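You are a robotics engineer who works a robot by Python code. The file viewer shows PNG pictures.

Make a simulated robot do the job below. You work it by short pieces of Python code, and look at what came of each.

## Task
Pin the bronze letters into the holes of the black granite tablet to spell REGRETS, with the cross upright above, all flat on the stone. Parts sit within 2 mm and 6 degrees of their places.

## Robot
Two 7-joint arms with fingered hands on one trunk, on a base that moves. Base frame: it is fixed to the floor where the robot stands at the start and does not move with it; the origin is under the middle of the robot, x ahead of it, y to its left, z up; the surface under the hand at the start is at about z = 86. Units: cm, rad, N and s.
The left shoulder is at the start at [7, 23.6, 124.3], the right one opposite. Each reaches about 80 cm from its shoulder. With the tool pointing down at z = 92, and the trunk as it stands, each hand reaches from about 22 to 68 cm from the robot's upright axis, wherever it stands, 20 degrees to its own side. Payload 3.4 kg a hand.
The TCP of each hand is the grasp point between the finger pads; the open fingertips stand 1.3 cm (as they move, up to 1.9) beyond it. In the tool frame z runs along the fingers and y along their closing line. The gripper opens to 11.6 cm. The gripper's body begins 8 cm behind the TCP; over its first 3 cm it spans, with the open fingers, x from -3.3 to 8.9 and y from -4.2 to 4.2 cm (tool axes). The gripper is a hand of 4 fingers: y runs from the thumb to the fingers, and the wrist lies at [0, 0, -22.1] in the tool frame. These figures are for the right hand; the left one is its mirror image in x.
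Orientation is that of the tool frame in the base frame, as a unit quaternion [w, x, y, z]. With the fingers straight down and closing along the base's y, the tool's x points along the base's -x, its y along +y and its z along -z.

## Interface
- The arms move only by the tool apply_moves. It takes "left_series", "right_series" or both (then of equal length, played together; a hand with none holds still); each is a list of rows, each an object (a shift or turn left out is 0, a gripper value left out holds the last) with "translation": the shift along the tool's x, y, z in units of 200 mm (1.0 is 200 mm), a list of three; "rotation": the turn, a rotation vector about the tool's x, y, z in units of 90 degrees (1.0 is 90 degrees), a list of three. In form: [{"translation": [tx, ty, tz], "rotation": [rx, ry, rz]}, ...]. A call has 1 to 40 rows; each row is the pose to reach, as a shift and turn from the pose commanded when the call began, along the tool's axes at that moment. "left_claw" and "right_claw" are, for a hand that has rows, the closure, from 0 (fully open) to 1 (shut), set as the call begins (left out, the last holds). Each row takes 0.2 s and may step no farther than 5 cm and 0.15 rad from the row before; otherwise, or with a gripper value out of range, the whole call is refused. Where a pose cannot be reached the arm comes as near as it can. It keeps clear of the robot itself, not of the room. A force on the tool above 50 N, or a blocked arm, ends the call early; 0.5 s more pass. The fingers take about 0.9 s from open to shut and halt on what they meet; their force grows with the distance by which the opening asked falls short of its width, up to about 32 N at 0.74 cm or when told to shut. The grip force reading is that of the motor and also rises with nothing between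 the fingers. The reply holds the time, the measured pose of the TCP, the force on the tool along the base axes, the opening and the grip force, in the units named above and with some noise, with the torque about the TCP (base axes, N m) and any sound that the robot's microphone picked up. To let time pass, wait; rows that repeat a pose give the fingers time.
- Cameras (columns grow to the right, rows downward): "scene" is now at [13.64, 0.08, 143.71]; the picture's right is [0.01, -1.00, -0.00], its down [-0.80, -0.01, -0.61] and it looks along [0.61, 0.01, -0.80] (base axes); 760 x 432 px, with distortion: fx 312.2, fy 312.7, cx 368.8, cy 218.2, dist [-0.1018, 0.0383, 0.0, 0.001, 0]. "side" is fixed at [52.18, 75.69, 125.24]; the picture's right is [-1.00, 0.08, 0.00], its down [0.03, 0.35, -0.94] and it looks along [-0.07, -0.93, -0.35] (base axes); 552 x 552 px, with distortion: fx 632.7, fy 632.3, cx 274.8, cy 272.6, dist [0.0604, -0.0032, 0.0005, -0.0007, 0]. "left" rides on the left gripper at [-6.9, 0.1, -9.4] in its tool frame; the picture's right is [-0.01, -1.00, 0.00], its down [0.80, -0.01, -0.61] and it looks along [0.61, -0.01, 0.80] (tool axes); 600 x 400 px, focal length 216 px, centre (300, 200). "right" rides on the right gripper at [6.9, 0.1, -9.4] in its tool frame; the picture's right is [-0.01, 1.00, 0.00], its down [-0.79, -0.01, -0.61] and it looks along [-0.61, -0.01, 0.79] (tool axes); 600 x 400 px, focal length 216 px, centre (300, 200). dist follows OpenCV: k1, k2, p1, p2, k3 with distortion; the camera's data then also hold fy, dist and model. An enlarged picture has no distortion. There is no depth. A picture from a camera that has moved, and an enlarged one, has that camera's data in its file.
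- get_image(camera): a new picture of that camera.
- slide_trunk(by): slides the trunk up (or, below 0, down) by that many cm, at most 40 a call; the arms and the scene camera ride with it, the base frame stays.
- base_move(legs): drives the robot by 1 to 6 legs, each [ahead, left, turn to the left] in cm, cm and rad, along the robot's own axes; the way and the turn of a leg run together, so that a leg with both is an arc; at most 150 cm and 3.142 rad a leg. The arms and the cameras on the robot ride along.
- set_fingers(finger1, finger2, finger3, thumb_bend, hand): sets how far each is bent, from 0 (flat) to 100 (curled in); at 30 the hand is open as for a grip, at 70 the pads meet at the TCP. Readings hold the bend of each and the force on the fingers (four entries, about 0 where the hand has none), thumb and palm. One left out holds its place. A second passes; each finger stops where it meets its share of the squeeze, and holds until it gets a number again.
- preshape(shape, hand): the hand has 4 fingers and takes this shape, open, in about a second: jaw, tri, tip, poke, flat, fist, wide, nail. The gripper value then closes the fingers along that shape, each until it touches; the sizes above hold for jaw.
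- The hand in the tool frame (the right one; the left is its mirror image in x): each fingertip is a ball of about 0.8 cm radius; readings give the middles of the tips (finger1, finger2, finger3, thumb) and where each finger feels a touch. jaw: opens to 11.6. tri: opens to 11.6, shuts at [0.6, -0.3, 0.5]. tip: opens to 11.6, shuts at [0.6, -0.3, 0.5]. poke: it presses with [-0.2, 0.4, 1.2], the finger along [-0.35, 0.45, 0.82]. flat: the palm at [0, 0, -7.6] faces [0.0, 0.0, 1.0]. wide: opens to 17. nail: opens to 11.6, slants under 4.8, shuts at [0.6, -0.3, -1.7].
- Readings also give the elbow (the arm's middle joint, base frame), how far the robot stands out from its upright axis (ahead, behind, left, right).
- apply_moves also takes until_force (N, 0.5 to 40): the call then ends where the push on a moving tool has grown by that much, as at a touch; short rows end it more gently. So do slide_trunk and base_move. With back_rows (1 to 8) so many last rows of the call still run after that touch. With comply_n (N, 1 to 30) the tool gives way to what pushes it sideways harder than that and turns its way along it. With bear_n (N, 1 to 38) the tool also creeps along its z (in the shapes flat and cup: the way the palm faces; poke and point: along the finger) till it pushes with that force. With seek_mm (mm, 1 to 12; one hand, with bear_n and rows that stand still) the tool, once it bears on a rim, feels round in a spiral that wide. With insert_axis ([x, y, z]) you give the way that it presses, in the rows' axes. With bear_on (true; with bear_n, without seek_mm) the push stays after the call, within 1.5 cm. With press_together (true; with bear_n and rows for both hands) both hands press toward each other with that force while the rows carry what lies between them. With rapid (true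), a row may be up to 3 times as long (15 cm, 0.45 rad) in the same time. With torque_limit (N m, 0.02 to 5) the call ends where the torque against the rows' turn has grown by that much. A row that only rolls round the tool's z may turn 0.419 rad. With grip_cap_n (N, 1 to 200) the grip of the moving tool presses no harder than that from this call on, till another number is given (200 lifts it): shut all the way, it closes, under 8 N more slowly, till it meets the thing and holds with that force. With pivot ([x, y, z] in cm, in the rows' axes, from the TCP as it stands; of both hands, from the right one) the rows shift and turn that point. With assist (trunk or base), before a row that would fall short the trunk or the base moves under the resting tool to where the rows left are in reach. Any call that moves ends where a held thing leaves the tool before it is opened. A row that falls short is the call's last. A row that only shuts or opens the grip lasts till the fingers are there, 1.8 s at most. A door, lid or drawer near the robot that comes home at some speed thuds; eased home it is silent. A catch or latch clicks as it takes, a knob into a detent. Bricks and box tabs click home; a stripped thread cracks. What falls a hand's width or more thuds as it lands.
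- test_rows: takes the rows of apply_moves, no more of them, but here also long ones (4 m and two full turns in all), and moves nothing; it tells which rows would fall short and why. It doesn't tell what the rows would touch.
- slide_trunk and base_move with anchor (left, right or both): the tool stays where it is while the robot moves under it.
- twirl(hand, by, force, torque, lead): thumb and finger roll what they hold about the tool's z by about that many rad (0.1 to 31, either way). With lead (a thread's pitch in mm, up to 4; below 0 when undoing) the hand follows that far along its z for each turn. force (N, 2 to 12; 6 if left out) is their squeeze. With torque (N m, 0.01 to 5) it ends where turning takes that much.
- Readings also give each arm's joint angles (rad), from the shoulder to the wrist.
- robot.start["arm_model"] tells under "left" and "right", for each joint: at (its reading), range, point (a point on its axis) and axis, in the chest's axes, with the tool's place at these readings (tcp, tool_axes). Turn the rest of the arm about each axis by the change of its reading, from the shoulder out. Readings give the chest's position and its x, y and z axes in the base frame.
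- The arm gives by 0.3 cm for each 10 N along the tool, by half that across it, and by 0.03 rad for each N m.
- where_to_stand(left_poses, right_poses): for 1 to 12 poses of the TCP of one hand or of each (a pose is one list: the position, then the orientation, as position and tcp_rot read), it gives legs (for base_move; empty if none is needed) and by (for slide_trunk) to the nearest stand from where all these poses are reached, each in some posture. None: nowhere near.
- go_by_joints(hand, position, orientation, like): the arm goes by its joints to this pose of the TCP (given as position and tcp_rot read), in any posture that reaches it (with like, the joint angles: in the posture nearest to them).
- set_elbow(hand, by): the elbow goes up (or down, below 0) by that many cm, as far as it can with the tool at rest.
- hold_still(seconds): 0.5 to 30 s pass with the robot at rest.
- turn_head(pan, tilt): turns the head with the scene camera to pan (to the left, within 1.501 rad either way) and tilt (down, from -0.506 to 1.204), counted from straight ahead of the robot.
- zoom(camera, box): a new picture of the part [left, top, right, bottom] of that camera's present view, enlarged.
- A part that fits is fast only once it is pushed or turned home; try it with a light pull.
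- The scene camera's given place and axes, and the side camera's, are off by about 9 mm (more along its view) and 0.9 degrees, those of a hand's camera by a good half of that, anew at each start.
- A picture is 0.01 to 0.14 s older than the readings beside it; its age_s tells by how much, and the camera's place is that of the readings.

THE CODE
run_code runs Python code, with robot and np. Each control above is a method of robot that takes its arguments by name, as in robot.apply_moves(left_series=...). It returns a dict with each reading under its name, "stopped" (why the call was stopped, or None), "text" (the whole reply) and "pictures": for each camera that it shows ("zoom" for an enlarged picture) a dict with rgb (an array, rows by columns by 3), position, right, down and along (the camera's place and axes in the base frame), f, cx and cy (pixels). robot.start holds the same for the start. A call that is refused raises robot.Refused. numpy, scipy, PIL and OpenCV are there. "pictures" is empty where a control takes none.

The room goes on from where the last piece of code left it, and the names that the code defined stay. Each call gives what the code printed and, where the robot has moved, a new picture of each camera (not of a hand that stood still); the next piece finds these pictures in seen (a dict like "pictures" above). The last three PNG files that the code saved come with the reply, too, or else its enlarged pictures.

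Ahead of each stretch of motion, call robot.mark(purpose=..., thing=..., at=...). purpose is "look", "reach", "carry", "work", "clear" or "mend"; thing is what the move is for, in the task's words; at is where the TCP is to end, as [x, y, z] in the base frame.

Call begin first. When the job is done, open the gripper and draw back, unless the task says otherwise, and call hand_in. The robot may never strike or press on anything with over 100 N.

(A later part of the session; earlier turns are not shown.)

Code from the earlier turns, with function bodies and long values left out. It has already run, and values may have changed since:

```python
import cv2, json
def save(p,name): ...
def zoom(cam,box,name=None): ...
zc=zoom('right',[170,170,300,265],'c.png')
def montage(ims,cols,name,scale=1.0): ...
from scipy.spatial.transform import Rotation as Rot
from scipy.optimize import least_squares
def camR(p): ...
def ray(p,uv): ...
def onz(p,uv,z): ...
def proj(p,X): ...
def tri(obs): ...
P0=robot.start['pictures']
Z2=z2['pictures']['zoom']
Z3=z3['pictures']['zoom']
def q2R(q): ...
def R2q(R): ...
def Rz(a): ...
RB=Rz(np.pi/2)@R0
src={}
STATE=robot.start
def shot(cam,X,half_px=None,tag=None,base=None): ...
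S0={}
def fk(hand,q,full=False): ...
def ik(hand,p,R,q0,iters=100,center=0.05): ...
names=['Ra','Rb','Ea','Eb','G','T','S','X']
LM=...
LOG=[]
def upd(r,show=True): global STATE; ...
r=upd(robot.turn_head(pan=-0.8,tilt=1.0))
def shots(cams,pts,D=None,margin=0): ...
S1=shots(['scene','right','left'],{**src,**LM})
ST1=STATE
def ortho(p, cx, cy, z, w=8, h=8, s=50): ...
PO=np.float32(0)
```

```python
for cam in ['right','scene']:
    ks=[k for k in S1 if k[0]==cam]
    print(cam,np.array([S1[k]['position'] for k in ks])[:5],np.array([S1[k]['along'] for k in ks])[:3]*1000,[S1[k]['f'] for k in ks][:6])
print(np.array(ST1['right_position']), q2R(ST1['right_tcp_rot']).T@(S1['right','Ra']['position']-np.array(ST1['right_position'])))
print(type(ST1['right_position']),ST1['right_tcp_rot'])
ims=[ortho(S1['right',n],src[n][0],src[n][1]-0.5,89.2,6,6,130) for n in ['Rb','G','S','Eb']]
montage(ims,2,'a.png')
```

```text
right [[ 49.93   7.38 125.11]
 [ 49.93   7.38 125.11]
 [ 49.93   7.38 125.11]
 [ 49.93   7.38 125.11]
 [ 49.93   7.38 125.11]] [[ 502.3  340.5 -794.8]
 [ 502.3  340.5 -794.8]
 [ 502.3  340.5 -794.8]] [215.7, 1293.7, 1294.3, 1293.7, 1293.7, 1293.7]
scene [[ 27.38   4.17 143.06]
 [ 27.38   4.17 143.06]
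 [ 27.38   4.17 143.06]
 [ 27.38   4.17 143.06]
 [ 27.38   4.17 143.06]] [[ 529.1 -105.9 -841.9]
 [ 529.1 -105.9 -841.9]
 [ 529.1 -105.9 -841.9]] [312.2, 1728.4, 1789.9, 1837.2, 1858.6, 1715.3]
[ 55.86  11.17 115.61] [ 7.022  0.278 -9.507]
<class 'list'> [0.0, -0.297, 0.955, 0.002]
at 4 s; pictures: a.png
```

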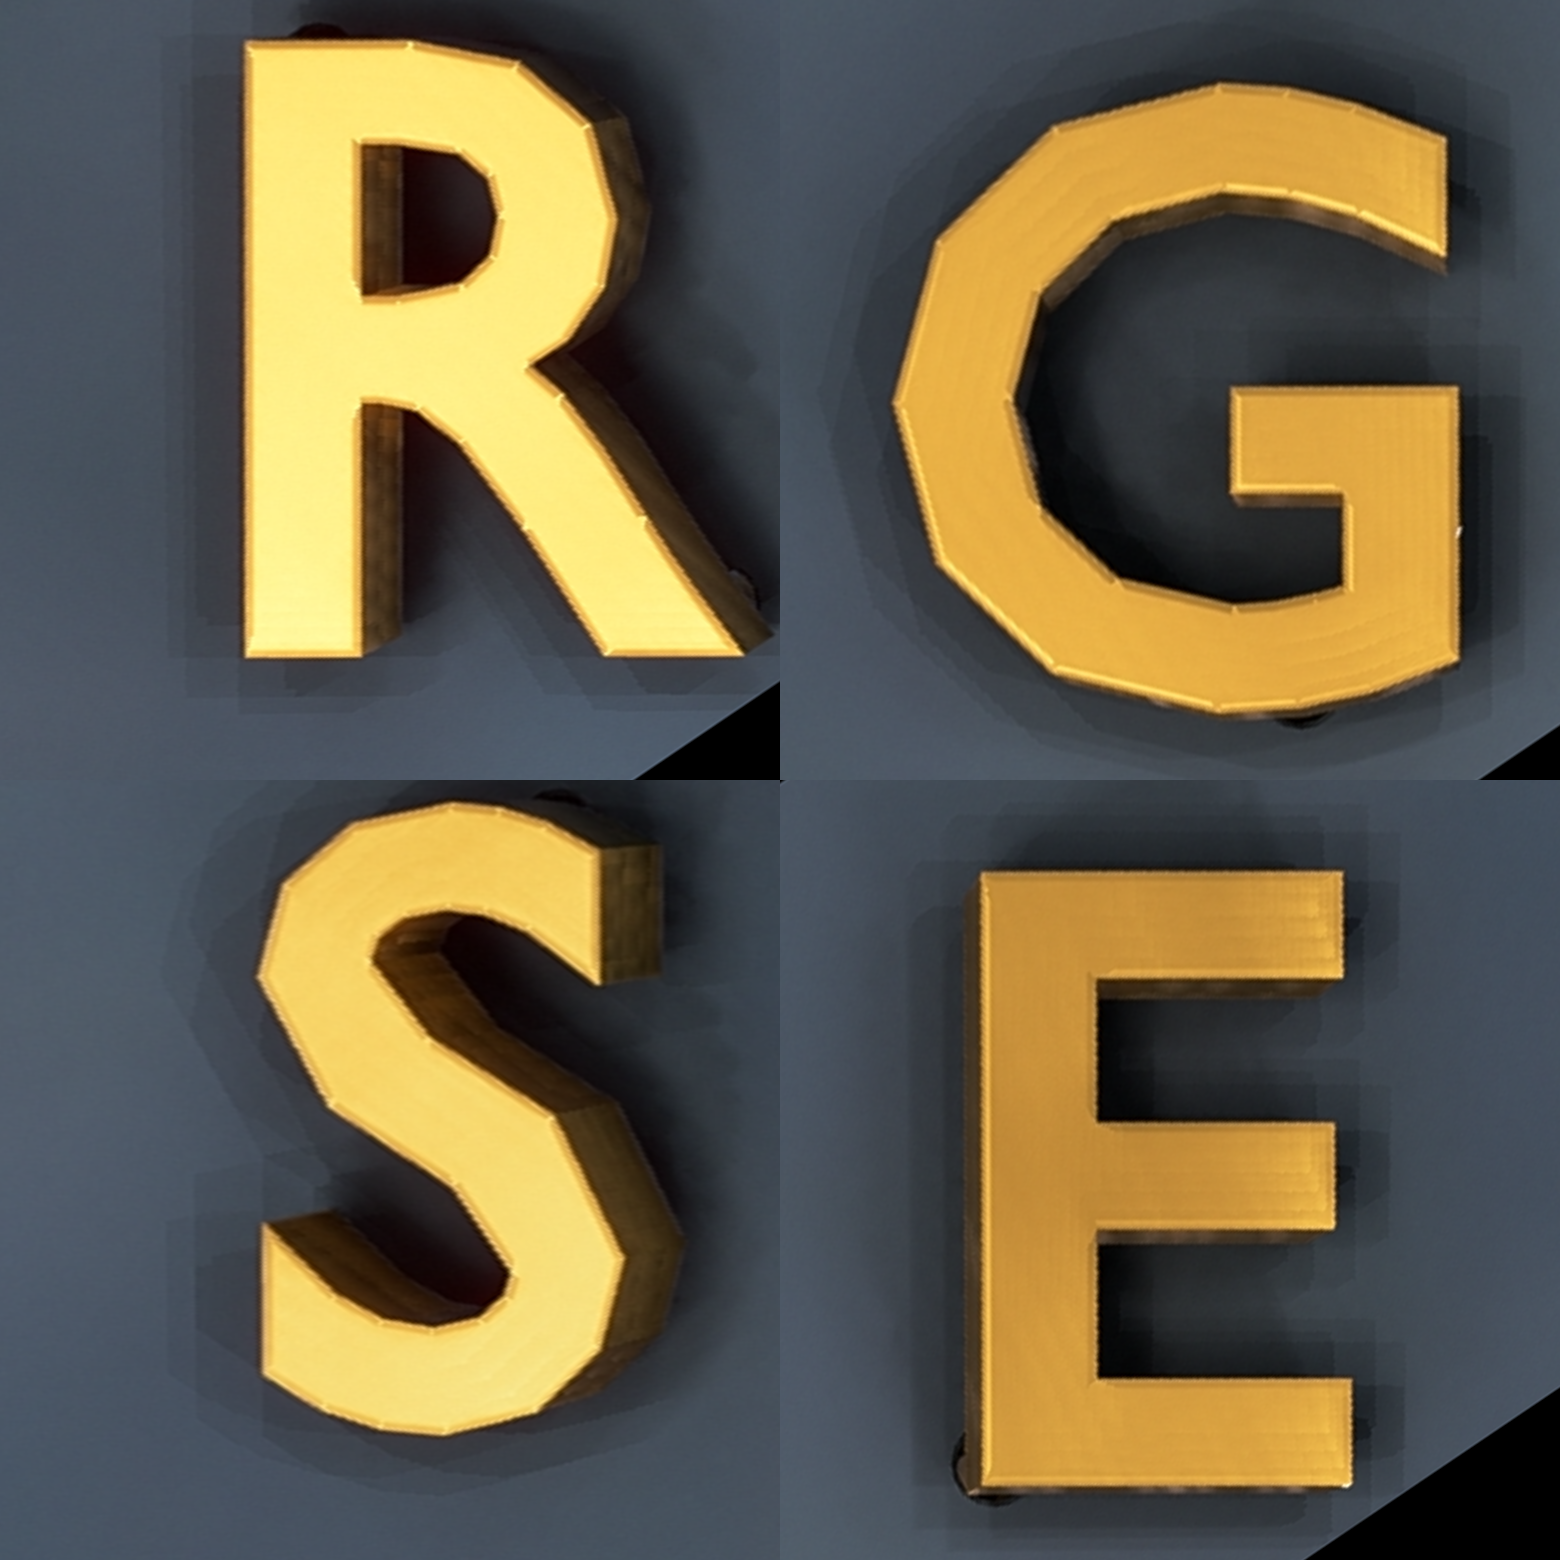

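```python
from scipy.ndimage import map_coordinates, gaussian_filter, gaussian_filter1d
def mk(loops,s,org,cen):
    # returns loops in letter frame (X up, Y left), origin=org px ; and world origin
    out=[np.array([[-(v-org[1])/s,-(u-org[0])/s] for u,v in l]) for l in loops]
    res=[]
    for i,l in enumerate(out):
        A=0.5*np.sum(l[:,0]*np.roll(l[:,1],-1)-np.roll(l[:,0],-1)*l[:,1])
        if (A<0)==(i==0): l=l[::-1]
        res.append(l.copy())
    return res
SH={}
SH['R']=mk([[(245,40),(412,42),(519,62),(589,125),(616,218),(603,289),(575,337),(531,368),(563,397),(648,515),(747,657),(605,657),(525,528),(460,441),(412,409),(361,403),(361,657),(245,657)],[(360,143),(400,144),(460,153),(487,178),(497,216),(490,255),(458,284),(400,297),(361,297)]],130,(245,657),0)
SH['G']=mk([[(1447,137),(1447,258),(1360,217),(1290,196),(1224,191),(1115,222),(1040,296),(1012,402),(1041,506),(1115,579),(1235,604),(1290,600),(1343,586),(1343,494),(1231,494),(1231,386),(1459,386),(1459,660),(1378,691),(1299,709),(1216,712),(1055,672),(936,566),(893,403),(935,240),(1054,128),(1219,82),(1290,88),(1360,105)]],130,(893,712),0)
SH['S']=mk([[(602,848),(602,986),(549,943),(500,917),(460,912),(410,918),(378,943),(373,965),(432,1038),(556,1117),(625,1256),(602,1347),(540,1412),(445,1436),(380,1428),(318,1406),(262,1373),(262,1222),(328,1288),(380,1318),(435,1327),(478,1318),(503,1297),(511,1271),(455,1185),(328,1105),(257,976),(283,885),(352,822),(452,801),(500,807),(548,821)]],130,(257,1436),0)
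SH['E']=mk([[(981,871),(1343,871),(1343,979),(1097,979),(1097,1122),(1335,1122),(1335,1229),(1097,1229),(1097,1378),(1352,1378),(1352,1487),(981,1487)]],130,(981,1487),0)
SH['T']=mk([[(614,543),(815,543),(815,584),(737,584),(737,780),(692,780),(692,584),(614,584)]],50,(714.5,780),0)
SH['X']=mk([[(1586,523),(1635,523),(1635,603),(1715,603),(1715,652),(1635,652),(1635,861),(1586,861),(1586,652),(1506,652),(1506,603),(1586,603)]],50,(1610.5,861),0)
KIND=dict(Ra='R',Rb='R',Ea='E',Eb='E',G='G',T='T',S='S',X='X')
def o2w(n,u,v,s,c,dy=0): return [src[n][0]-(v-c)/s,src[n][1]+dy-(u-c)/s,0.]
LP=dict(Rb=o2w('Rb',245,657,130,390,-.5),G=o2w('G',893-780,712,130,390,-.5),S=o2w('S',257,1436-780,130,390,-.5),Eb=o2w('Eb',981-780,1487-780,130,390,-.5),
        Ra=o2w('Ra',170,353,50,225),Ea=o2w('Ea',1114-900,334,50,225),T=o2w('T',714.5-450,330,50,225),X=o2w('X',1610.5-1350,861-450,50,225))
LP={k:np.array(v) for k,v in LP.items()}
def inpoly(loops,P):
    ins=np.zeros(len(P),bool)
    for l in loops:
        a=l;b=np.roll(l,-1,0)
        c=((a[None,:,1]>P[:,None,1])!=(b[None,:,1]>P[:,None,1]))
        with np.errstate(all='ignore'):
            xi=a[None,:,0]+(P[:,None,1]-a[None,:,1])*(b[None,:,0]-a[None,:,0])/(b[None,:,1]-a[None,:,1])
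        ins^=(np.sum(c&(P[:,None,0]<xi),1)%2==1)
    return ins
def samples(kind,step=0.15,end=0.1):
    out=[];base=0
    for l in SH[kind]:
        n=len(l)
        for i in range(n):
            a,b=l[i],l[(i+1)%n];L=np.linalg.norm(b-a)
            if L<2*end+0.02: continue
            m=max(1,int((L-2*end)/step)+1)
            for t in (np.linspace(end/L,1-end/L,m) if m>1 else [0.5]): out.append((base+i,base+(i+1)%n,t))
        base+=n
    o=np.array(out); return o[:,0].astype(int),o[:,1].astype(int),o[:,2]
def corr(p,d):
    q=dict(p);R=camR(p);R2=R@Rot.from_rotvec(d[3:]).as_matrix()
    q['position']=np.array(p['position'])+R@d[:3];q['right'],q['down'],q['along']=R2.T; return q
def chans(p):
    if '_ch' not in p:
        im=np.asarray(p['rgb']).astype(np.float32)
        p['_ch']=(gaussian_filter(im[...,0],0.7),gaussian_filter(im[...,0]-im[...,2],0.7))
    return p['_ch']
def measure_letter(p,pc,kind,Rw,tw,th,N=8,bottom=True,step=0.15):
    """p picture, pc corrected camera; letter frame (Rw,tw), z=0 bottom. returns list arrays"""
    V=np.vstack(SH[kind]); i,j,t=samples(kind,step); P=V[i]*(1-t[:,None])+V[j]*t[:,None]
    T=V[j]-V[i];T/=np.linalg.norm(T,axis=1)[:,None]; Nn=np.c_[T[:,1],-T[:,0]]
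    C=Rw.T@(pc['position']-tw); H,W=p['rgb'].shape[:2]; chR,chG=chans(p); out=[]
    for top in ([1,0] if bottom else [1]):
        z=th*top; P3=np.c_[P,np.full(len(P),z)]
        facing=((C[:2]-P)*Nn).sum(1)/np.linalg.norm(C-P3,axis=1)
        ok=np.ones(len(P),bool)
        if not top:
            ok=facing>0.2
            for h in np.linspace(0.15,1.15,9):
                s=h*th/(C[2]); ok&=~inpoly(SH[kind],P+Nn*0.08+(C[:2]-P)*s)
        else:
            ok=(facing<-0.02)|(facing>0.15)
        uv=proj(pc,P3@Rw.T+tw); uv2=proj(pc,(P3+np.c_[T,0*t]*0.05)@Rw.T+tw); uv3=proj(pc,(P3+np.c_[Nn,0*t]*0.05)@Rw.T+tw)
        tt=uv2-uv;tt/=np.linalg.norm(tt,axis=1)[:,None]; nn=np.c_[tt[:,1],-tt[:,0]]; nn*=np.sign(((uv3-uv)*nn).sum(1))[:,None]
        ok&=(uv[:,0]>N+5)&(uv[:,0]<W-N-5)&(uv[:,1]>N+5)&(uv[:,1]<H-N-5)
        if not ok.any(): continue
        idx=np.where(ok)[0]; s=np.arange(-N-3,N+3.01,0.5)
        pts=uv[idx,None,None,:]+nn[idx,None,None,:]*s[None,:,None,None]+tt[idx,None,None,:]*np.array([-2,-1,0,1,2])[None,None,:,None]-0.5
        pr=map_coordinates(chR,[pts[...,1],pts[...,0]],order=1).mean(2); pg=map_coordinates(chG,[pts[...,1],pts[...,0]],order=1).mean(2)
        prof=pr if top else pg
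        g=-gaussian_filter1d(prof,1.5,axis=1,order=1)*2
        for k,ii in enumerate(idx):
            m=6+np.argmax(g[k,6:-6]); 
            if m<=6 or m>=len(s)-7: continue
            if g[k,m]<(9 if top else 5): continue
            if pg[k,m-6]<(50 if top else 15): continue
            if not top and pg[k,m+6]>15: continue
            d=0.5*(g[k,m-1]-g[k,m+1])/(g[k,m-1]-2*g[k,m]+g[k,m+1]-1e-9)
            e=uv[ii]+nn[ii]*(s[m]+0.5*d)
            out.append([i[ii],j[ii],t[ii],top,e[0],e[1],nn[ii,0],nn[ii,1],facing[ii]>0])
    return np.array(out).reshape(-1,9)
def lres(pc,M,V,Rw,tw,th):
    i=M[:,0].astype(int);j=M[:,1].astype(int);t=M[:,2:3]
    P3=np.c_[V[i]*(1-t)+V[j]*t,M[:,3]*th]
    return ((proj(pc,P3@Rw.T+tw)-M[:,4:6])*M[:,6:8]).sum(1)
def draw_letter(im,pc,kind,Rw,tw,th,col=(255,0,0),bottom=True,sc=1):
    for l in SH[kind]:
        for z,c in ([(th,col),(0,(0,255,255))] if bottom else [(th,col)]):
            uv=(proj(pc,np.c_[l,np.full(len(l),z)]@Rw.T+tw)*sc-0.5)
            cv2.polylines(im,[np.round(uv*16).astype(np.int32)],True,c,1,cv2.LINE_AA,4)
    return im
def coarse_shift(p,pc,kind,Rw,tw,th):
    # image shift aligning rendered silhouette with gold mask
    H,W=p['rgb'].shape[:2]; m=np.zeros((H,W),np.uint8)
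    for z in np.linspace(0,th,8):
        mm=np.zeros((H,W),np.uint8)
        cv2.fillPoly(mm,[np.round(proj(pc,np.c_[l,np.full(len(l),z)]@Rw.T+tw)).astype(np.int32) for l in SH[kind]],1); m|=mm
    g=(chans(p)[1]>15).astype(np.float32)
    k=cv2.dilate(m,np.ones((15,15),np.uint8)).astype(np.float32); tm=2*m-k
    from scipy.signal import fftconvolve
    cc=fftconvolve(g,tm[::-1,::-1],mode='full'); Rr=110
    sub=cc[H-1-Rr:H+Rr,W-1-Rr:W+Rr]; v,u=np.unravel_index(np.argmax(sub),sub.shape)
    return np.array([u-Rr,v-Rr],float),sub.max()/max(1,m.sum())
ZP=88.2;TH=1.0
VIEWS=[]
for si,D in enumerate([S0,S1]):
    for (cam,n),p in D.items():
        if n in KIND:
            Rw=Rz(LP[n][2]);tw=np.r_[LP[n][:2],ZP]
            sh,sc=coarse_shift(p,p,KIND[n],Rw,tw,TH)
            pc=dict(p);pc['cx']+=sh[0];pc['cy']+=sh[1]
            M=measure_letter(p,pc,KIND[n],Rw,tw,TH,N=7)
            print(si,cam,n,sh,round(sc,2),len(M))
            if sc>0.75: VIEWS.append(dict(stop=si,cam=cam,n=n,p=p,M=M))
```

```text
0 scene Ea [-28.  -1.] 0.96 186
0 scene X [-19.  -6.] 0.92 117
0 scene Ra [-15.  -8.] 0.95 134
0 scene T [-28.   1.] 0.96 158
0 scene G [-19.  -2.] 0.95 163
0 scene Eb [-13.  -5.] 0.94 154
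0 scene S [-29.   7.] 0.93 120
0 scene Rb [-24.   4.] 0.96 145
0 side Ea [46. 21.] 0.93 163
0 side X [35. 21.] 0.89 149
0 side Ra [34. 19.] 0.93 149
0 side T [43. 16.] 0.92 115
0 side G [36. 13.] 0.92 169
0 side Eb [33. 13.] 0.92 75
0 side S [41. 11.] 0.91 136
0 side Rb [38. 15.] 0.93 147
0 left Ea [-25.  21.] 0.95 63
0 left X [-24.  14.] 0.94 60
0 left Ra [-24.  14.] 0.96 110
0 left T [-19.  18.] 0.95 90
0 left G [-19.  16.] 0.93 134
0 left Eb [-19.  14.] 0.94 155
0 left S [-15.  15.] 0.87 115
0 left Rb [-15.  15.] 0.91 110
0 right Ea [ 72. 109.] 0.76 45
0 right X [-110.  110.] 0.14 8
0 right Ra [-4.  0.] 0.95 139
0 right T [0. 2.] 0.95 156
0 right G [-35.  85.] 0.1 7
0 right Eb [-4.  0.] 0.95 203
0 right S [1. 2.] 0.93 135
0 right Rb [-1.  2.] 0.94 177
1 scene Ea [-36.   5.] 0.95 193
1 scene X [-25.  -3.] 0.95 119
1 scene Ra [-19.  -7.] 0.96 124
1 scene T [-35.   9.] 0.94 157
1 scene G [-23.   2.] 0.93 158
1 scene Eb [-16.  -2.] 0.95 148
1 scene S [-35.  18.] 0.92 103
1 scene Rb [-28.  13.] 0.95 117
1 right Ea [1. 2.] 0.96 190
1 right X [0. 2.] 0.95 120
1 right Ra [-1.  0.] 0.96 125
1 right T [0. 2.] 0.95 121
1 right G [0. 1.] 0.96 87
1 right Eb [-1.  1.] 0.98 82
1 right S [3. 1.] 0.94 140
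1 right Rb [2. 0.] 0.93 138
1 left Ea [-24.  21.] 0.94 162
1 left X [-16.  11.] 0.9 170
1 left Ra [-14.  10.] 0.94 150
1 left T [-19.  18.] 0.93 120
1 left G [-13.  12.] 0.59 115
1 left Eb [-10.  12.] 0.92 114
1 left S [-14.  18.] 0.92 117
1 left Rb [-110.  110.] 0.33 8
at 4 s; pictures: none, as the robot has not moved
```

```python
from scipy.sparse import lil_matrix
VIEWS=[v for v in VIEWS if not (v['stop']==0 and v['cam']=='right' and v['n']=='Ea')]
HN=['R1t','R1b','E1b','E1t','Gt','Gb','R2t','R2b','E2b','E2t','Tb','Tt','Sb','St','Xb','Xt']
PAR={}
for c in ['scene','side','left','right']: PAR['m',c]=np.zeros(6)
for n in KIND: PAR['L',n]=LP[n].copy()
for k in SH: PAR['V',k]=np.vstack(SH[k]).ravel().copy()
PAR['zp',]=np.array([ZP]);PAR['th',]=np.array([1.0,1.0])
PAR['zt',]=np.array([88.2])
V0={k:np.vstack(SH[k]).ravel().copy() for k in SH}
HV=[]
def camof(p,cam,stop,P=None):
    P=P or PAR
    d=P['m',cam]
    if ('s',cam,stop) in P: d=d+P['s',cam,stop]
    return corr(p,d)
def thof(kind,P=None): return (P or PAR)['th',][1 if kind=='X' else 0]
def lpose(n,P=None):
    P=P or PAR; l=P['L',n]; return Rz(l[2]),np.r_[l[:2],P['zp',][0]]
def vres(v,P):
    pc=camof(v['p'],v['cam'],v['stop'],P)
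    if 'M' in v:
        k=KIND[v['n']];Rw,tw=lpose(v['n'],P)
        return lres(pc,v['M'],P['V',k].reshape(-1,2),Rw,tw,thof(k,P))*np.where(v['M'][:,3]>0,1,0.6)*0.3*(0.4 if k=='X' else 1)
    z=P['zt',][0] if v['h'][0]!='p' else P['zp',][0]
    return (proj(pc,np.r_[P['H',v['h']],z])[0]-v['uv'])*2.0
def vkeys(v):
    ks=[('m',v['cam'])]
    if ('s',v['cam'],v['stop']) in PAR: ks.append(('s',v['cam'],v['stop']))
    if 'M' in v: ks+=[('L',v['n']),('V',KIND[v['n']]),('zp',),('th',)]
    else: ks+=[('H',v['h']),('zt',) if v['h'][0]!='p' else ('zp',)]
    return ks
def prior(k):
    if k[0]=='m': return np.zeros(6),(np.r_[[.6]*3,[.012]*3] if k[1] in('scene','side') else np.r_[[.35]*3,[.007]*3])
    if k[0]=='s': return np.zeros(6),(np.r_[[.06]*3,[.0015]*3] if k[1]!='scene' else np.r_[[.1]*3,[.003]*3])
    if k[0]=='V': return V0[k[1]],np.full(len(V0[k[1]]),0.05)
    return PAR[k].copy(),np.full(len(PAR[k]),10.)
def BA(views,iters=6,fixed=()):
    for v in views:
        if v['cam']!='side' and ('s',v['cam'],v['stop']) not in PAR: PAR['s',v['cam'],v['stop']]=np.zeros(6)
    keys=[k for k in PAR if k[0] not in fixed and k not in fixed and any(k in vkeys(v) for v in views)]
    off={};n=0
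    for k in keys: off[k]=n;n+=len(PAR[k])
    for it in range(iters):
        A=np.zeros((n,n));b=np.zeros(n);tot=0;cnt=0
        for v in views:
            r=vres(v,PAR)
            if len(r)==0: continue
            w=1/(1+(r/(0.3 if 'M' in v else 2.0)/(1 if it>=2 else 15/(1+4*it)))**2)
            cols=[];J=[]
            for k in vkeys(v):
                if k not in off: continue
                for a in range(len(PAR[k])):
                    o=PAR[k][a];PAR[k][a]=o+1e-5;J.append((vres(v,PAR)-r)/1e-5);PAR[k][a]=o;cols.append(off[k]+a)
            J=np.array(J).T;cols=np.array(cols)
            A[np.ix_(cols,cols)]+=J.T@(J*w[:,None]);b[cols]+=J.T@(r*w);tot+=(w*r*r).sum();cnt+=len(r)
        for k in keys:
            m,s=prior(k);ii=np.arange(off[k],off[k]+len(m));A[ii,ii]+=1/s**2;b[ii]+=(PAR[k]-m)/s**2
        d=-np.linalg.solve(A,b)
        for k in keys: PAR[k]=PAR[k]+d[off[k]:off[k]+len(PAR[k])]
    C=np.linalg.inv(A);global SIG;SIG={k:np.sqrt(np.diag(C))[off[k]:off[k]+len(PAR[k])] for k in keys}
    for k in SH:
        V=PAR['V',k].reshape(-1,2);o=0
        for i,l in enumerate(SH[k]): SH[k][i]=V[o:o+len(l)].copy();o+=len(l)
    print('cost',tot/cnt,cnt)
def remeasure(views,N=4):
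    for v in views:
        if 'M' in v:
            k=KIND[v['n']];Rw,tw=lpose(v['n']);v['M']=measure_letter(v['p'],camof(v['p'],v['cam'],v['stop']),k,Rw,tw,thof(k),N=N)
import time;t0=time.time()
BA(VIEWS,4,fixed=('V',));remeasure(VIEWS,5);BA(VIEWS,4);remeasure(VIEWS,3);BA(VIEWS,4);print(time.time()-t0)
for k in PAR:
    if k[0] in('m','s','L','zp','th') and k in SIG: print(k,np.round(PAR[k],4).tolist(),SIG[k].round(3))
print([(v['stop'],v['cam'],v['n'],round(float(np.median(np.abs(vres(v,PAR))))/0.3,2)) for v in VIEWS])
for k in SH: print(k,np.ptp(SH[k][0],axis=0))
```

```text
cost 0.009089685559823353 6882
cost 0.0055393405855665365 7077
cost 0.0053619185168981435 7115
15.690577030181885
('m', 'scene') [0.1817, -0.0454, 1.1301, -0.0008, 0.0028, 0.0057] [0.158 0.193 0.203 0.003 0.003 0.003]
('m', 'side') [0.0214, -0.2971, -0.2393, 0.0021, -0.009, 0.0047] [0.21  0.214 0.196 0.001 0.003 0.001]
('m', 'left') [0.3775, -0.3271, -0.1966, 0.0009, 0.0008, 0.0021] [0.18  0.183 0.193 0.001 0.002 0.003]
('m', 'right') [0.2928, 0.1519, -0.1428, -0.001, -0.0024, -0.0061] [0.147 0.183 0.197 0.002 0.002 0.003]
('L', 'Ra') [61.1526, 2.7572, 0.0042] [0.167 0.182 0.008]
('L', 'Rb') [43.4898, 21.4112, 0.0029] [0.129 0.138 0.008]
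('L', 'Ea') [60.9953, 30.3933, 0.0046] [0.155 0.175 0.009]
('L', 'Eb') [52.3691, 2.1975, 0.0045] [0.154 0.165 0.009]
('L', 'G') [52.2859, 12.3361, 0.0011] [0.147 0.16  0.012]
('L', 'T') [52.2217, 28.9208, 0.0054] [0.142 0.157 0.009]
('L', 'S') [43.3714, 30.2823, 0.0042] [0.129 0.14  0.011]
('L', 'X') [60.1012, 10.1822, 0.0061] [0.161 0.178 0.01 ]
('zp',) [88.4858] [0.228]
('th',) [0.8598, 0.8009] [0.007 0.021]
('s', 'scene', 0) [-0.0241, -0.0175, 0.0293, 0.0002, 0.0002, 0.0001] [0.084 0.086 0.076 0.002 0.002 0.002]
('s', 'left', 0) [0.0631, 0.0047, 0.0229, -0.0001, 0.0009, 0.0005] [0.053 0.052 0.05  0.001 0.001 0.001]
('s', 'right', 0) [0.0348, 0.041, -0.0247, -0.0004, 0.0003, -0.0001] [0.053 0.052 0.051 0.001 0.001 0.001]
('s', 'scene', 1) [0.0292, 0.0163, 0.0021, -0.0002, 0.0, 0.0002] [0.084 0.086 0.076 0.002 0.002 0.002]
('s', 'right', 1) [-0.0262, -0.0365, 0.0205, 0.0003, -0.0004, -0.0001] [0.053 0.052 0.051 0.001 0.001 0.001]
('s', 'left', 1) [-0.052, -0.0143, -0.0287, 0.0001, -0.0008, -0.0004] [0.053 0.052 0.05  0.001 0.001 0.001]
[(0, 'scene', 'Ea', 0.3), (0, 'scene', 'X', 0.12), (0, 'scene', 'Ra', 0.12), (0, 'scene', 'T', 0.19), (0, 'scene', 'G', 0.15), (0, 'scene', 'Eb', 0.29), (0, 'scene', 'S', 0.15), (0, 'scene', 'Rb', 0.12), (0, 'side', 'Ea', 0.22), (0, 'side', 'X', 0.22), (0, 'side', 'Ra', 0.32), (0, 'side', 'T', 0.17), (0, 'side', 'G', 0.22), (0, 'side', 'Eb', 0.49), (0, 'side', 'S', 0.18), (0, 'side', 'Rb', 0.29), (0, 'left', 'Ea', 0.28), (0, 'left', 'X', 0.11), (0, 'left', 'Ra', 0.16), (0, 'left', 'T', 0.16), (0, 'left', 'G', 0.14), (0, 'left', 'Eb', 0.22), (0, 'left', 'S', 0.26), (0, 'left', 'Rb', 0.23), (0, 'right', 'Ra', 0.12), (0, 'right', 'T', 0.24), (0, 'right', 'Eb', 0.18), (0, 'right', 'S', 0.13), (0, 'right', 'Rb', 0.2), (1, 'scene', 'Ea', 0.17),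 (1, 'scene', 'X', 0.06), (1, 'scene', 'Ra', 0.11), (1, 'scene', 'T', 0.14), (1, 'scene', 'G', 0.09), (1, 'scene', 'Eb', 0.08), (1, 'scene', 'S', 0.22), (1, 'scene', 'Rb', 0.26), (1, 'right', 'Ea', 0.11), (1, 'right', 'X', 0.11), (1, 'right', 'Ra', 0.11), (1, 'right', 'T', 0.1), (1, 'right', 'G', 0.12), (1, 'right', 'Eb', 0.1), (1, 'right', 'S', 0.13), (1, 'right', 'Rb', 0.19), (1, 'left', 'Ea', 0.14), (1, 'left', 'X', 0.19), (1, 'left', 'Ra', 0.45), (1, 'left', 'T', 0.19), (1, 'left', 'Eb', 0.5), (1, 'left', 'S', 0.19)]
R [4.743 3.854]
G [4.851 4.365]
S [4.862 2.815]
E [4.748 2.863]
T [4.742 4.011]
X [6.76  4.184]
at 4 s; pictures: none, as the robot has not moved
```

```python
PO=np.float32(-0.5)
H0=dict(R1t=(66.6,-22.08),R1b=(62.47,-25.25),E1b=(62.47,-27.33),E1t=(66.72,-29.65),Gt=(66.8,-33.85),Gb=(62.5,-34.42),R2t=(66.69,-37.18),Xb=(69.59,-38.17),Xt=(74.06,-37.95),R2b=(62.59,-40.38),E2b=(62.63,-42.64),E2t=(66.79,-44.65),Tt=(66.9,-50.23),St=(66.89,-53.56),Tb=(62.65,-48.5),Sb=(62.7,-52.7))
def withrgb(pc,p): q=dict(pc);q['rgb']=p['rgb'];return q
def ring(p,pc,xy,z,search=0.7,s=100,dbg=None):
    Wd=2*(search+0.55); im=ortho(withrgb(pc,p),xy[0],xy[1],z,Wd,Wd,s).astype(np.float32)
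    g=im.min(2); n=int(0.5*s); yy,xx=np.mgrid[-n:n+1,-n:n+1]; rr=np.hypot(xx,yy)/s
    tm=((rr>0.25)&(rr<0.39)).astype(np.float32); tm=gaussian_filter(tm,2)
    cc=cv2.matchTemplate(g,tm,cv2.TM_CCOEFF_NORMED); v,u=np.unravel_index(np.argmax(cc),cc.shape); sc=cc.max()
    c=np.array([u+n,v+n],float)
    # refine by outer edge
    an=np.linspace(0,2*np.pi,72,endpoint=False); dirs=np.c_[np.cos(an),np.sin(an)]; rs=np.arange(0.3*s,0.5*s,0.5)
    for it in range(2):
        pts=c+dirs[:,None,:]*rs[None,:,None]; pr=map_coordinates(g,[pts[...,1],pts[...,0]],order=1,mode='nearest')
        gr=-gaussian_filter1d(pr,3,axis=1,order=1); w=np.clip(gr-0.5*gr.max(1,keepdims=True),0,None)+1e-9; re=(w*rs).sum(1)/w.sum(1)
        E=c+dirs*re[:,None]
        o=least_squares(lambda a:np.linalg.norm(E-a[:2],axis=1)-a[2],np.r_[c,re.mean()],loss='cauchy',f_scale=1.5); c=o.x[:2]
    X=np.array([xy[0]+Wd/2-c[1]/s,xy[1]+Wd/2-c[0]/s,z])
    if dbg is not None: dbg.append(im)
    return X,float(sc),o.x[2]/s,float(np.median(np.abs(o.fun)))/s
for k in H0: PAR['H',k]=np.array(H0[k])
PAR['zt',]=np.array([88.4])
def find_rings(D,stop,cams,search,minsc=0.6,pr=True,tags=None,offs=(0,0)):
    out=[]
    for (cam,tag),p in D.items():
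        if cam not in cams or tag=='full' or (tags and tag not in tags): continue
        pc=camof(p,cam,stop);H,W=p['rgb'].shape[:2]
        for h in HN:
            X=np.r_[PAR['H',h]+offs,PAR['zt',]]
            if (X-pc['position'])@pc['along']<=0: continue
            cs=proj(pc,X+np.array([[.5,0,0],[-.5,0,0],[0,.5,0],[0,-.5,0]]))
            if cs.min()<3 or cs[:,0].max()>W-3 or cs[:,1].max()>H-3: continue
            Y,sc,r,e=ring(p,pc,X[:2],X[2],search)
            if sc>minsc:
                out.append(dict(stop=stop,cam=cam,h=h,p=p,uv=proj(pc,Y)[0],tag=tag))
                if pr: print(stop,cam,tag,h,(Y-X)[:2],round(sc,2),round(r,3),round(e,3))
    return out
print(onz(camof(zc,'right',0),(442,246),88.4),onz(camof(Z3,'side',0),(272,333),88.4),onz(camof(Z2,'scene',0),(170,245),88.4))
o=find_rings(S0,0,['side'],0.9,0.5,tags=['h1','h3'],offs=(0.8,-1.5))
```

```text
[ 67.83  -23.345  88.4  ] [ 67.786 -23.657  88.4  ] [ 63.727 -26.629  88.4  ]
0 side h1 R1t [ 0.4   -0.038] 0.78 0.376 0.004
0 side h1 R1b [ 0.322 -0.071] 0.68 0.383 0.006
0 side h1 E1b [ 0.358 -0.199] 0.54 0.382 0.005
0 side h1 E1t [ 0.406 -0.128] 0.7 0.385 0.006
0 side h1 Gt [ 0.455 -0.287] 0.62 0.38 0.005
0 side h1 Gb [ 0.419 -0.339] 0.53 0.384 0.004
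0 side h1 R2t [ 0.565 -0.498] 0.65 0.383 0.006
0 side h1 R2b [ 0.457 -0.512] 0.5 0.389 0.007
0 side h1 E2b [ 0.453 -0.456] 0.54 0.389 0.006
0 side h1 E2t [ 0.593 -0.688] 0.57 0.389 0.009
0 side h1 Xb [ 0.557 -0.453] 0.7 0.379 0.01
0 side h1 Xt [ 0.691 -0.6  ] 0.78 0.376 0.009
0 side h3 R1t [ 0.402 -0.045] 0.77 0.378 0.003
0 side h3 R1b [ 0.325 -0.078] 0.69 0.382 0.003
0 side h3 E1b [ 0.36  -0.197] 0.54 0.385 0.006
0 side h3 E1t [ 0.408 -0.126] 0.7 0.387 0.007
0 side h3 Gt [ 0.458 -0.284] 0.61 0.382 0.006
0 side h3 Gb [ 0.42  -0.339] 0.5 0.383 0.004
0 side h3 R2t [ 0.569 -0.51 ] 0.67 0.383 0.004
0 side h3 R2b [ 0.459 -0.508] 0.5 0.389 0.006
0 side h3 E2b [ 0.456 -0.463] 0.55 0.387 0.008
0 side h3 E2t [ 0.597 -0.697] 0.55 0.391 0.01
0 side h3 Xb [ 0.56  -0.462] 0.71 0.377 0.008
at 4 s; pictures: none, as the robot has not moved
```

```python
for h in HN: PAR['H',h]=np.array(H0[h])+[1.25,-1.6-0.025*(abs(H0[h][1])-22)]
HV=find_rings(S0,0,['side'],0.4,0.45,tags=['h2','h4'],pr=False)+find_rings(S0,0,['right','scene'],0.7,0.7,tags=['h1','h2','h3','h4','h5'],pr=False)+find_rings(S1,1,['scene','right','left'],0.7,0.7,tags=['h1','h2','h3','h4','h5'],pr=False)
# one per camera/stop/hole
def dedupe(L):
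    d={}
    for v in L: d.setdefault((v['stop'],v['cam'],v['h']),v)
    return list(d.values())
HV=dedupe(HV); print([(v['stop'],v['cam'],v['h']) for v in HV])
BA(VIEWS+HV,5)
print([(v['stop'],v['cam'],v['h'],(vres(v,PAR)/2).round(1).tolist()) for v in HV if np.abs(vres(v,PAR)).max()>1.5])
for k in PAR:
    if k[0] in('m','H','zp','zt','th') and k in SIG: print(k,np.round(PAR[k],4).tolist(),SIG[k].round(3))
def chest():
    return np.array(STATE['chest position']),np.array(STATE['chest axes']).T
c,Rc=chest(); goal=np.array([63.5,3.4,98.])
qg,e,pts=ik('right',Rc.T@(goal-c),Rc.T@RB,[0.9,1.1,-0.95,2.06,-1.8,1.72,1.45]); print(qg,e,Rc@pts[3]+c)
qn=np.array(STATE['right_joint angles'])
for s in np.linspace(0,1,9):
    T,RT,pts,_=fk('right',qn+(qg-qn)*s,True); print(Rc@T+c,(Rc@RT)[:,2],Rc@pts[3]+c)
```

```text
[(0, 'side', 'R1t'), (0, 'side', 'R1b'), (0, 'side', 'E1b'), (0, 'side', 'E1t'), (0, 'side', 'Gt'), (0, 'side', 'Gb'), (0, 'side', 'R2t'), (0, 'side', 'R2b'), (0, 'side', 'E2b'), (0, 'side', 'E2t'), (0, 'side', 'Tt'), (0, 'side', 'Xb'), (0, 'side', 'Xt'), (0, 'scene', 'R1b'), (0, 'scene', 'E1b'), (0, 'scene', 'E1t'), (0, 'scene', 'Gt'), (0, 'scene', 'Gb'), (0, 'scene', 'R2t'), (0, 'scene', 'Xb'), (0, 'scene', 'R2b'), (0, 'scene', 'Sb'), (0, 'right', 'R1t'), (0, 'right', 'R1b'), (0, 'right', 'E1b'), (0, 'right', 'E1t'), (0, 'right', 'Gt'), (0, 'right', 'Gb'), (0, 'right', 'R2t'), (0, 'right', 'Xb'), (0, 'right', 'Xt'), (1, 'scene', 'R1t'), (1, 'scene', 'R1b'), (1, 'scene', 'E1b'), (1, 'scene', 'E1t'), (1, 'scene', 'Gt'), (1, 'scene', 'Xb'), (1, 'scene', 'Xt')]
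cost 0.0054582471723604534 7191
[]
('m', 'scene') [0.2089, -0.0284, 1.1414, -0.0006, 0.0027, 0.0057] [0.142 0.185 0.201 0.002 0.003 0.003]
('m', 'side') [0.024, -0.309, -0.2244, 0.002, -0.0091, 0.0047] [0.206 0.213 0.194 0.    0.003 0.001]
('m', 'left') [0.3948, -0.3264, -0.1903, 0.0009, 0.0008, 0.002] [0.176 0.182 0.192 0.001 0.002 0.003]
('m', 'right') [0.292, 0.1362, -0.1605, -0.0013, -0.0029, -0.0062] [0.145 0.18  0.195 0.001 0.002 0.002]
('zp',) [88.479] [0.228]
('th',) [0.8599, 0.8008] [0.007 0.021]
('zt',) [88.4949] [0.229]
('H', 'R1t') [67.765, -23.3648] [0.209 0.216]
('H', 'R1b') [63.5683, -26.5545] [0.21  0.211]
('H', 'E1b') [63.6046, -28.7507] [0.214 0.215]
('H', 'E1t') [67.8889, -30.9878] [0.224 0.226]
('H', 'Gt') [68.0167, -35.3338] [0.234 0.233]
('H', 'Gb') [63.6926, -35.9456] [0.229 0.226]
('H', 'R2t') [68.0193, -38.8684] [0.241 0.239]
('H', 'Xb') [70.8982, -39.8024] [0.247 0.246]
('H', 'Xt') [75.4928, -39.7369] [0.253 0.256]
('H', 'R2b') [63.8182, -42.0615] [0.243 0.237]
('H', 'E2b') [63.857, -44.2574] [0.249 0.245]
('H', 'E2t') [68.1472, -46.5009] [0.258 0.257]
('H', 'Tt') [68.2359, -52.0415] [0.271 0.267]
('H', 'Sb') [64.0025, -54.8417] [0.274 0.263]
[ 1.139  1.21  -1.239  2.117 -1.736  1.585  1.487] 3.543691810317879e-14 [ 58.154 -26.616 120.193]
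[ 55.444  11.016 115.921] [ 0.002  0.004 -1.   ] [ 52.053 -18.565 144.997]
[ 62.247   4.976 117.19 ] [ 0.084  0.033 -0.996] [ 50.721 -24.329 143.637]
[ 66.306  -1.011 116.628] [ 0.11   0.057 -0.992] [ 49.696 -29.179 140.746]
[ 68.181  -5.41  114.105] [ 0.091  0.085 -0.992] [ 49.307 -32.695 136.713]
[ 68.529  -7.313 110.268] [ 0.045  0.113 -0.993] [ 49.757 -34.59  132.104]
[ 67.873  -6.627 106.089] [-0.01   0.128 -0.992] [ 51.079 -34.761 127.576]
[ 66.579  -3.958 102.413] [-0.051  0.116 -0.992] [ 53.13  -33.295 123.767]
[64.98  -0.29  99.693] [-0.056  0.071 -0.996] [ 55.618 -30.453 121.197]
[63.504  3.4   98.   ] [-0. -0. -1.] [ 58.154 -26.616 120.193]
at 4 s; pictures: none, as the robot has not moved
```

```python
def pose(hand='right'):
    return np.array(STATE[hand+'_position'],float),q2R(STATE[hand+'_tcp_rot'])
def rows_from(p0,R0_,plist):
    return [dict(translation=[float(x) for x in R0_.T@(p-p0)/20],rotation=[float(x) for x in Rot.from_matrix(R0_.T@R).as_rotvec()/(np.pi/2)]) for p,R in plist]
def smooth_path(p0,Ra_,way,Rb_,vmax=4.2,wmax=0.12,rnd=2.0,nmin=2,rot_span=(0,1)):
    P=np.array([p0]+[np.array(w,float) for w in way]); seg=np.linalg.norm(np.diff(P,axis=0),axis=1); cum=np.r_[0,np.cumsum(seg)]; L=cum[-1]
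    s=np.linspace(0,L,400); D=np.stack([np.interp(s,cum,P[:,k]) for k in range(3)],1)
    if len(way)>1 and rnd>0 and L>0:
        sg=rnd/(L/399); n=int(4*sg)+1
        E=np.vstack([2*D[0]-D[min(n,399):0:-1],D,2*D[-1]-D[-2:-min(n,399)-2:-1]]); m=min(n,399)
        D=gaussian_filter1d(E,sg,axis=0)[m:m+400]; D[0]=P[0];D[-1]=P[-1]
    rv=Rot.from_matrix(Rb_@Ra_.T).as_rotvec(); ang=np.linalg.norm(rv)
    for n in range(nmin,41):
        t=np.arange(1,n+1)/n
        a=min(0.5,3.0/n); f=np.where(t<a,t*t/(2*a*(1-a)),np.where(t>1-a,1-(1-t)**2/(2*a*(1-a)),(t-a/2)/(1-a)))
        Q=np.stack([np.interp(f,np.linspace(0,1,400),D[:,k]) for k in range(3)],1)
        g=np.clip((f-rot_span[0])/(rot_span[1]-rot_span[0]),0,1)
        if np.linalg.norm(np.diff(np.vstack([p0,Q]),axis=0),axis=1).max()<=vmax and np.abs(np.diff(np.r_[0,g])).max()*ang<=wmax: break
    return [(Q[i],Rot.from_rotvec(rv*g[i]).as_matrix()@Ra_) for i in range(n)]
pl,Rl=pose('left')
rowsL=rows_from(pl,Rl,smooth_path(pl,Rl,[[26,48,110]],Rl))
print(robot.test_rows(left_series=rowsL)['text'])
robot.mark(purpose='clear',thing='idle left hand, out of the way of the letters',at=[26,48,110])
r=upd(robot.apply_moves(left_series=rowsL)); print(r['left_position'],r['left_elbow'])
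robot.mark(purpose='reach',thing='bronze letter R',at=[63.5,3.6,98])
r=upd(robot.preshape(shape='tip',hand='right')); print(r['right_fingertips'],r['right_bend'])
r=upd(robot.go_by_joints(hand='right',position=[63.5,3.6,98.],orientation=R2q(RB),like=[0.93,1.0,-1.15,2.05,-1.95,1.68,1.4])); print(r['text'])
```

```text
every row is in reach
left fingertips at the last pose, as now bent (base frame): [[23.6, 54.4, 109.4], [20.5, 52.3, 109.4], [28.0, 41.4, 109.4], [31.2, 43.6, 109.4]]
t 7.1 stop None | R [55.68, 11.3, 115.55] [0.0, -0.297, 0.955, 0.002] F [0.1, 0.3, -0.3] M [0.0, -0.02, 0.01] w 11.58 gf 0.0
[25.88, 47.93, 109.84] [-3.72, 50.68, 125.31]
t 8.0 stop None | R [55.69, 11.3, 115.54] [0.0, -0.297, 0.955, 0.002] F [0.4, 1.0, -0.4] M [-0.02, -0.01, 0.02] w 11.58 gf 0.1
[[1.87, 6.62, 0.55], [-1.87, 6.6, 0.47], [-1.87, -6.51, 0.54], [1.87, -6.62, 0.55]] [30.0, 30.0, 30.0, 30.0]
t 11.3 stop None | R [63.47, 3.63, 97.96] [0.0, -0.706, 0.708, 0.0] F [0.5, 0.4, -0.4] M [0.0, -0.02, 0.02] w 11.58 gf 0.1
time: 11.3
left_position: [25.94, 47.96, 109.93]
left_tcp_rot: [-0.002, -0.298, 0.955, 0.0]
left_contact_force: [0.2, 0.5, 0.4]
left_moment: [0.01, 0.0, 0.01]
left_grip_width: 11.59
left_gripper_force: 0.0
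left_shape: jaw
left_bend: [30.0, 30.0, 30.0, 30.0]
left_finger forces: [0.1, 0.1, 0.1, 0.1, 0.0, 0.1]
left_fingertips: [[-1.92, 6.59, 0.56], [1.9, 6.55, 0.55], [1.88, -6.62, 0.46], [-1.85, -6.67, 0.47]]
left_joint angles: [1.583, 1.497, -1.306, 2.283, -1.388, 1.778, -0.764]
left_elbow: [-3.69, 50.8, 125.33]
right_position: [63.47, 3.63, 97.96]
right_tcp_rot: [0.0, -0.706, 0.708, 0.0]
right_contact_force: [0.5, 0.4, -0.4]
right_moment: [0.0, -0.02, 0.02]
right_grip_width: 11.58
right_gripper_force: 0.1
right_shape: tip
right_bend: [30.0, 30.0, 30.0, 30.0]
right_finger forces: [0.1, 0.0, 0.0, 0.0, 0.0, 0.0]
right_fingertips: [[1.87, 6.62, 0.55], [-1.87, 6.6, 0.47], [-1.87, -6.51, 0.54], [1.87, -6.62, 0.55]]
right_joint angles: [0.906, 1.169, -0.979, 2.121, -1.798, 1.669, 1.475]
right_elbow: [57.87, -26.66, 117.99]
trunk travel left (down, up): [-75.0, 19.0]
robot x, y, heading: [15.36, 2.81, 0.606]
stands out: [47.8, 26.3, 57.3, 55.1]
chest position: [15.53, 2.74, 124.61]
chest axes: [[0.8219, 0.5697, -0.0018], [-0.5697, 0.8219, -0.0001], [0.0014, 0.0011, 1.0]]
head pan, tilt: [-0.801, 0.998]
at 11 s; pictures: scene, right, left, side
```

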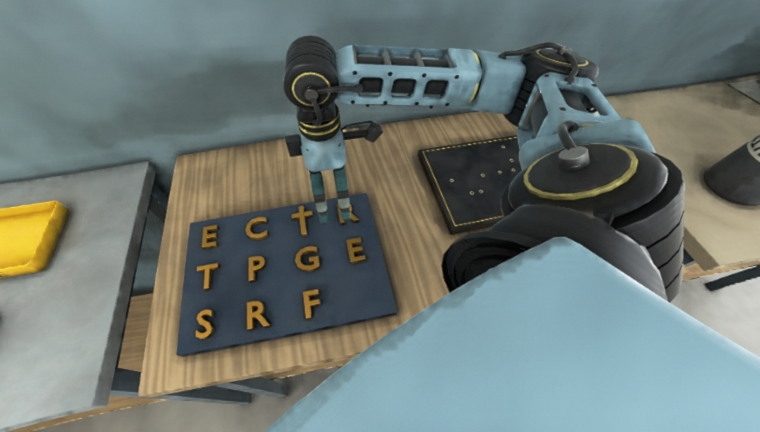

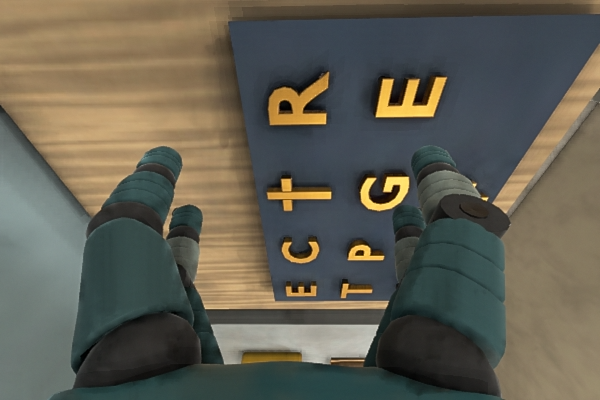

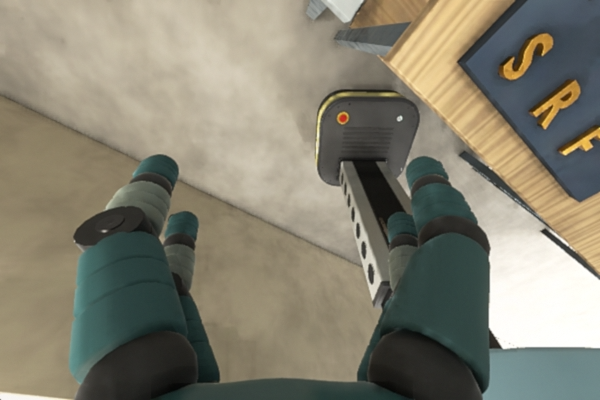

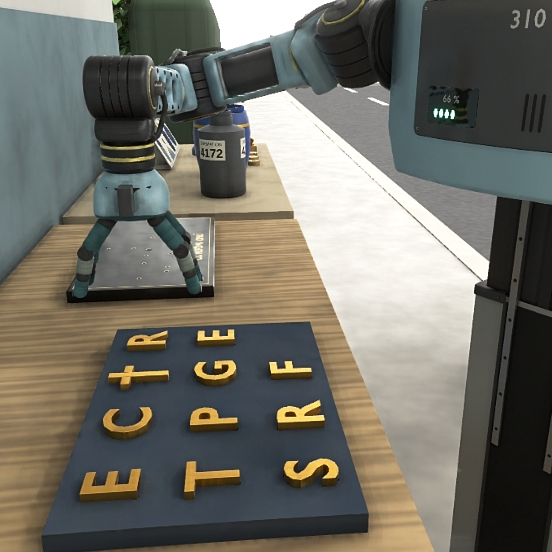

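```python
STOP=[1]; STS={0:robot.start,1:ST1}
def lcenter(n):
    Rw,tw=lpose(n); V=SH[KIND[n]][0]; return Rw@np.r_[(V.max(0)+V.min(0))/2,0.6]+tw
def newstop():
    STOP[0]+=1; STS[STOP[0]]={k:v for k,v in STATE.items() if k!='pictures'}; return STOP[0]
def zshot(cam,pts,stop,pad=0.25,b=None,minhalf=None):
    """zoom covering 3D pts using corrected camera"""
    b=b or robot.get_image(camera=cam)['pictures'][cam]; H,W=b['rgb'].shape[:2]
    uv=proj(camof(b,cam,stop),np.array(pts)); lo,hi=uv.min(0),uv.max(0); c=(lo+hi)/2
    hw=max((hi[0]-lo[0])/2*(1+pad),(hi[1]-lo[1])/2*(1+pad)*W/H,minhalf or W/12); hh=hw*H/W
    if not(0<c[0]<W and 0<c[1]<H): return None
    u=min(max(c[0],hw),W-hw); v=min(max(c[1],hh),H-hh)
    z=dict(zoom(cam,[u-hw,v-hh,u+hw,v+hh])); z['cam']=cam; return z
def lpts(kind,Rw,tw,lo=0):
    V=SH[kind][0]; return np.vstack([np.c_[V,np.full(len(V),z)]@Rw.T+tw for z in (lo,0.9)])
def obs_letters(stop,cams,ns,N=9):
    out=[]
    for cam in cams:
        b=robot.get_image(camera=cam)['pictures'][cam]
        for n in ns:
            k=KIND[n];Rw,tw=lpose(n); p=zshot(cam,lpts(k,Rw,tw),stop,b=b)
            if p is None: continue
            pc=camof(p,cam,stop); sh,sc=coarse_shift(p,pc,k,Rw,tw,thof(k))
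            if sc<0.7 or np.abs(sh).max()>45: print('skip',cam,n,sh,sc); continue
            pc['cx']+=sh[0];pc['cy']+=sh[1]
            M=measure_letter(p,pc,k,Rw,tw,thof(k),N=5); out.append(dict(stop=stop,cam=cam,n=n,p=p,M=M)); print(cam,n,sh,round(sc,2),len(M),end=' | ')
    print(); return out
def obs_rings(stop,cams,groups,search=0.35,minsc=0.6,pr=False):
    D={}
    for cam in cams:
        b=robot.get_image(camera=cam)['pictures'][cam]
        for g in groups:
            pts=np.vstack([np.r_[PAR['H',h],PAR['zt',]]+np.array([[.8,.8,0],[-.8,-.8,0],[.8,-.8,0],[-.8,.8,0]]) for h in g])
            if ((pts-b['position'])@b['along']).min()<1: continue
            p=zshot(cam,pts,stop,b=b,pad=0.05)
            if p is not None: D[cam,g[0]]=p
    return dedupe(find_rings(D,stop,cams,search,minsc,pr=pr)),D
PAR['H','Tb']=np.array([63.95,-50.4]);PAR['H','St']=np.array([68.3,-55.9])
s=newstop()
nv=obs_letters(s,['right'],['Ra','Eb','X','G','T','Ea'])
VIEWS+=nv
BA(VIEWS+HV,3); remeasure(nv,3); BA(VIEWS+HV,3)
def showpar(kinds=('m','zp','zt','th'),stop=None):
    for k in PAR:
        if k in SIG and (k[0] in kinds or (k[0]=='s' and k[2]==stop)): print(k,np.round(PAR[k],4).tolist(),SIG[k].round(3))
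showpar(('m','zp','zt','th','L'),s)
def camtool(st,p):
    Rt=q2R(st['right_tcp_rot']); return Rt.T@(p['position']-np.array(st['right_position'])),Rot.from_matrix(Rt.T@camR(p)).as_rotvec()
print(camtool(robot.start,P0['right']),camtool(ST1,S1['right','Ra']),camtool(STATE,nv[0]['p']))
def move(way,R=None,claw=None,vmax=4.2,wmax=0.12,rnd=2.0,nmin=2,hold=0,rot_span=(0,1),show=True,**kw):
    p0,Ra_=pose(); R=Ra_ if R is None else R
    pl=smooth_path(p0,Ra_,way,R,vmax,wmax,rnd,nmin,rot_span); pl+= [pl[-1]]*hold
    if claw is not None: kw['right_claw']=float(claw)
    return upd(robot.apply_moves(right_series=rows_from(p0,Ra_,pl),**kw),show)
r=move([[63.5,3.6,93.5]],RB,claw=0.45,nmin=5)
print(r['right_fingertips'],r['right_bend'],r['right_elbow'],r['right_joint angles'])
```

```text
right Ra [ 3. -5.] 0.97 136 | right Eb [ 6. -6.] 0.97 157 | right X [ 2. -2.] 0.98 160 | right G [ 5. -3.] 0.95 187 | right T [4. 0.] 0.93 139 | right Ea [2. 0.] 0.96 135 | 
cost 0.005792768182176825 8105
cost 0.005702687644947744 8096
('m', 'scene') [0.2506, -0.0534, 1.1411, -0.0007, 0.0032, 0.0063] [0.109 0.162 0.196 0.002 0.003 0.003]
('m', 'side') [-0.0527, -0.3221, -0.1887, 0.002, -0.0085, 0.005] [0.152 0.206 0.144 0.    0.002 0.001]
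('m', 'left') [0.4669, -0.3452, -0.205, 0.001, 0.0005, 0.0026] [0.1   0.152 0.18  0.001 0.002 0.002]
('m', 'right') [0.2268, 0.1469, -0.1522, -0.0008, -0.0035, -0.0056] [0.073 0.143 0.177 0.001 0.002 0.002]
('L', 'Ra') [61.1876, 2.6605, 0.0033] [0.077 0.079 0.007]
('L', 'Rb') [43.5271, 21.3354, 0.0021] [0.064 0.064 0.007]
('L', 'Ea') [61.0473, 30.3085, 0.0038] [0.083 0.083 0.008]
('L', 'Eb') [52.3987, 2.1056, 0.0037] [0.07  0.072 0.008]
('L', 'G') [52.3171, 12.2497, 0.0017] [0.07 0.07 0.01]
('L', 'T') [52.2681, 28.8398, 0.0047] [0.075 0.077 0.008]
('L', 'S') [43.4147, 30.2075, 0.0035] [0.072 0.072 0.01 ]
('L', 'X') [60.1405, 10.093, 0.0055] [0.075 0.082 0.009]
('zp',) [88.4666] [0.22]
('th',) [0.8609, 0.8019] [0.006 0.015]
('zt',) [88.4828] [0.221]
('s', 'right', 2) [-0.0025, -0.0019, 0.0236, 0.0005, -0.0002, 0.0002] [0.057 0.054 0.045 0.001 0.001 0.001]
(array([ 6.989,  0.023, -9.316]), array([-0.51 , -0.517,  1.518])) (array([ 7.022,  0.278, -9.507]), array([-0.506, -0.514,  1.518])) (array([ 7.01,  0.03, -9.5 ]), array([-0.509, -0.514,  1.518]))
t 12.8 stop None | R [63.56, 3.44, 93.51] [0.003, 0.709, -0.705, 0.0] F [0.6, 0.0, 0.0] M [-0.04, 0.0, 0.01] w 5.74 gf 0.1
[[1.83, 3.49, 0.52], [-1.93, 3.54, 0.5], [-1.91, -3.61, 0.53], [1.91, -3.82, 0.41]] [51.0, 51.0, 51.0, 49.0] [57.32, -26.19, 117.03] [0.827, 1.157, -1.033, 2.084, -1.888, 1.571, 1.449]
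at 13 s; pictures: scene, right, side, 183_zoom.png, 184_zoom.png, 185_zoom.png
```

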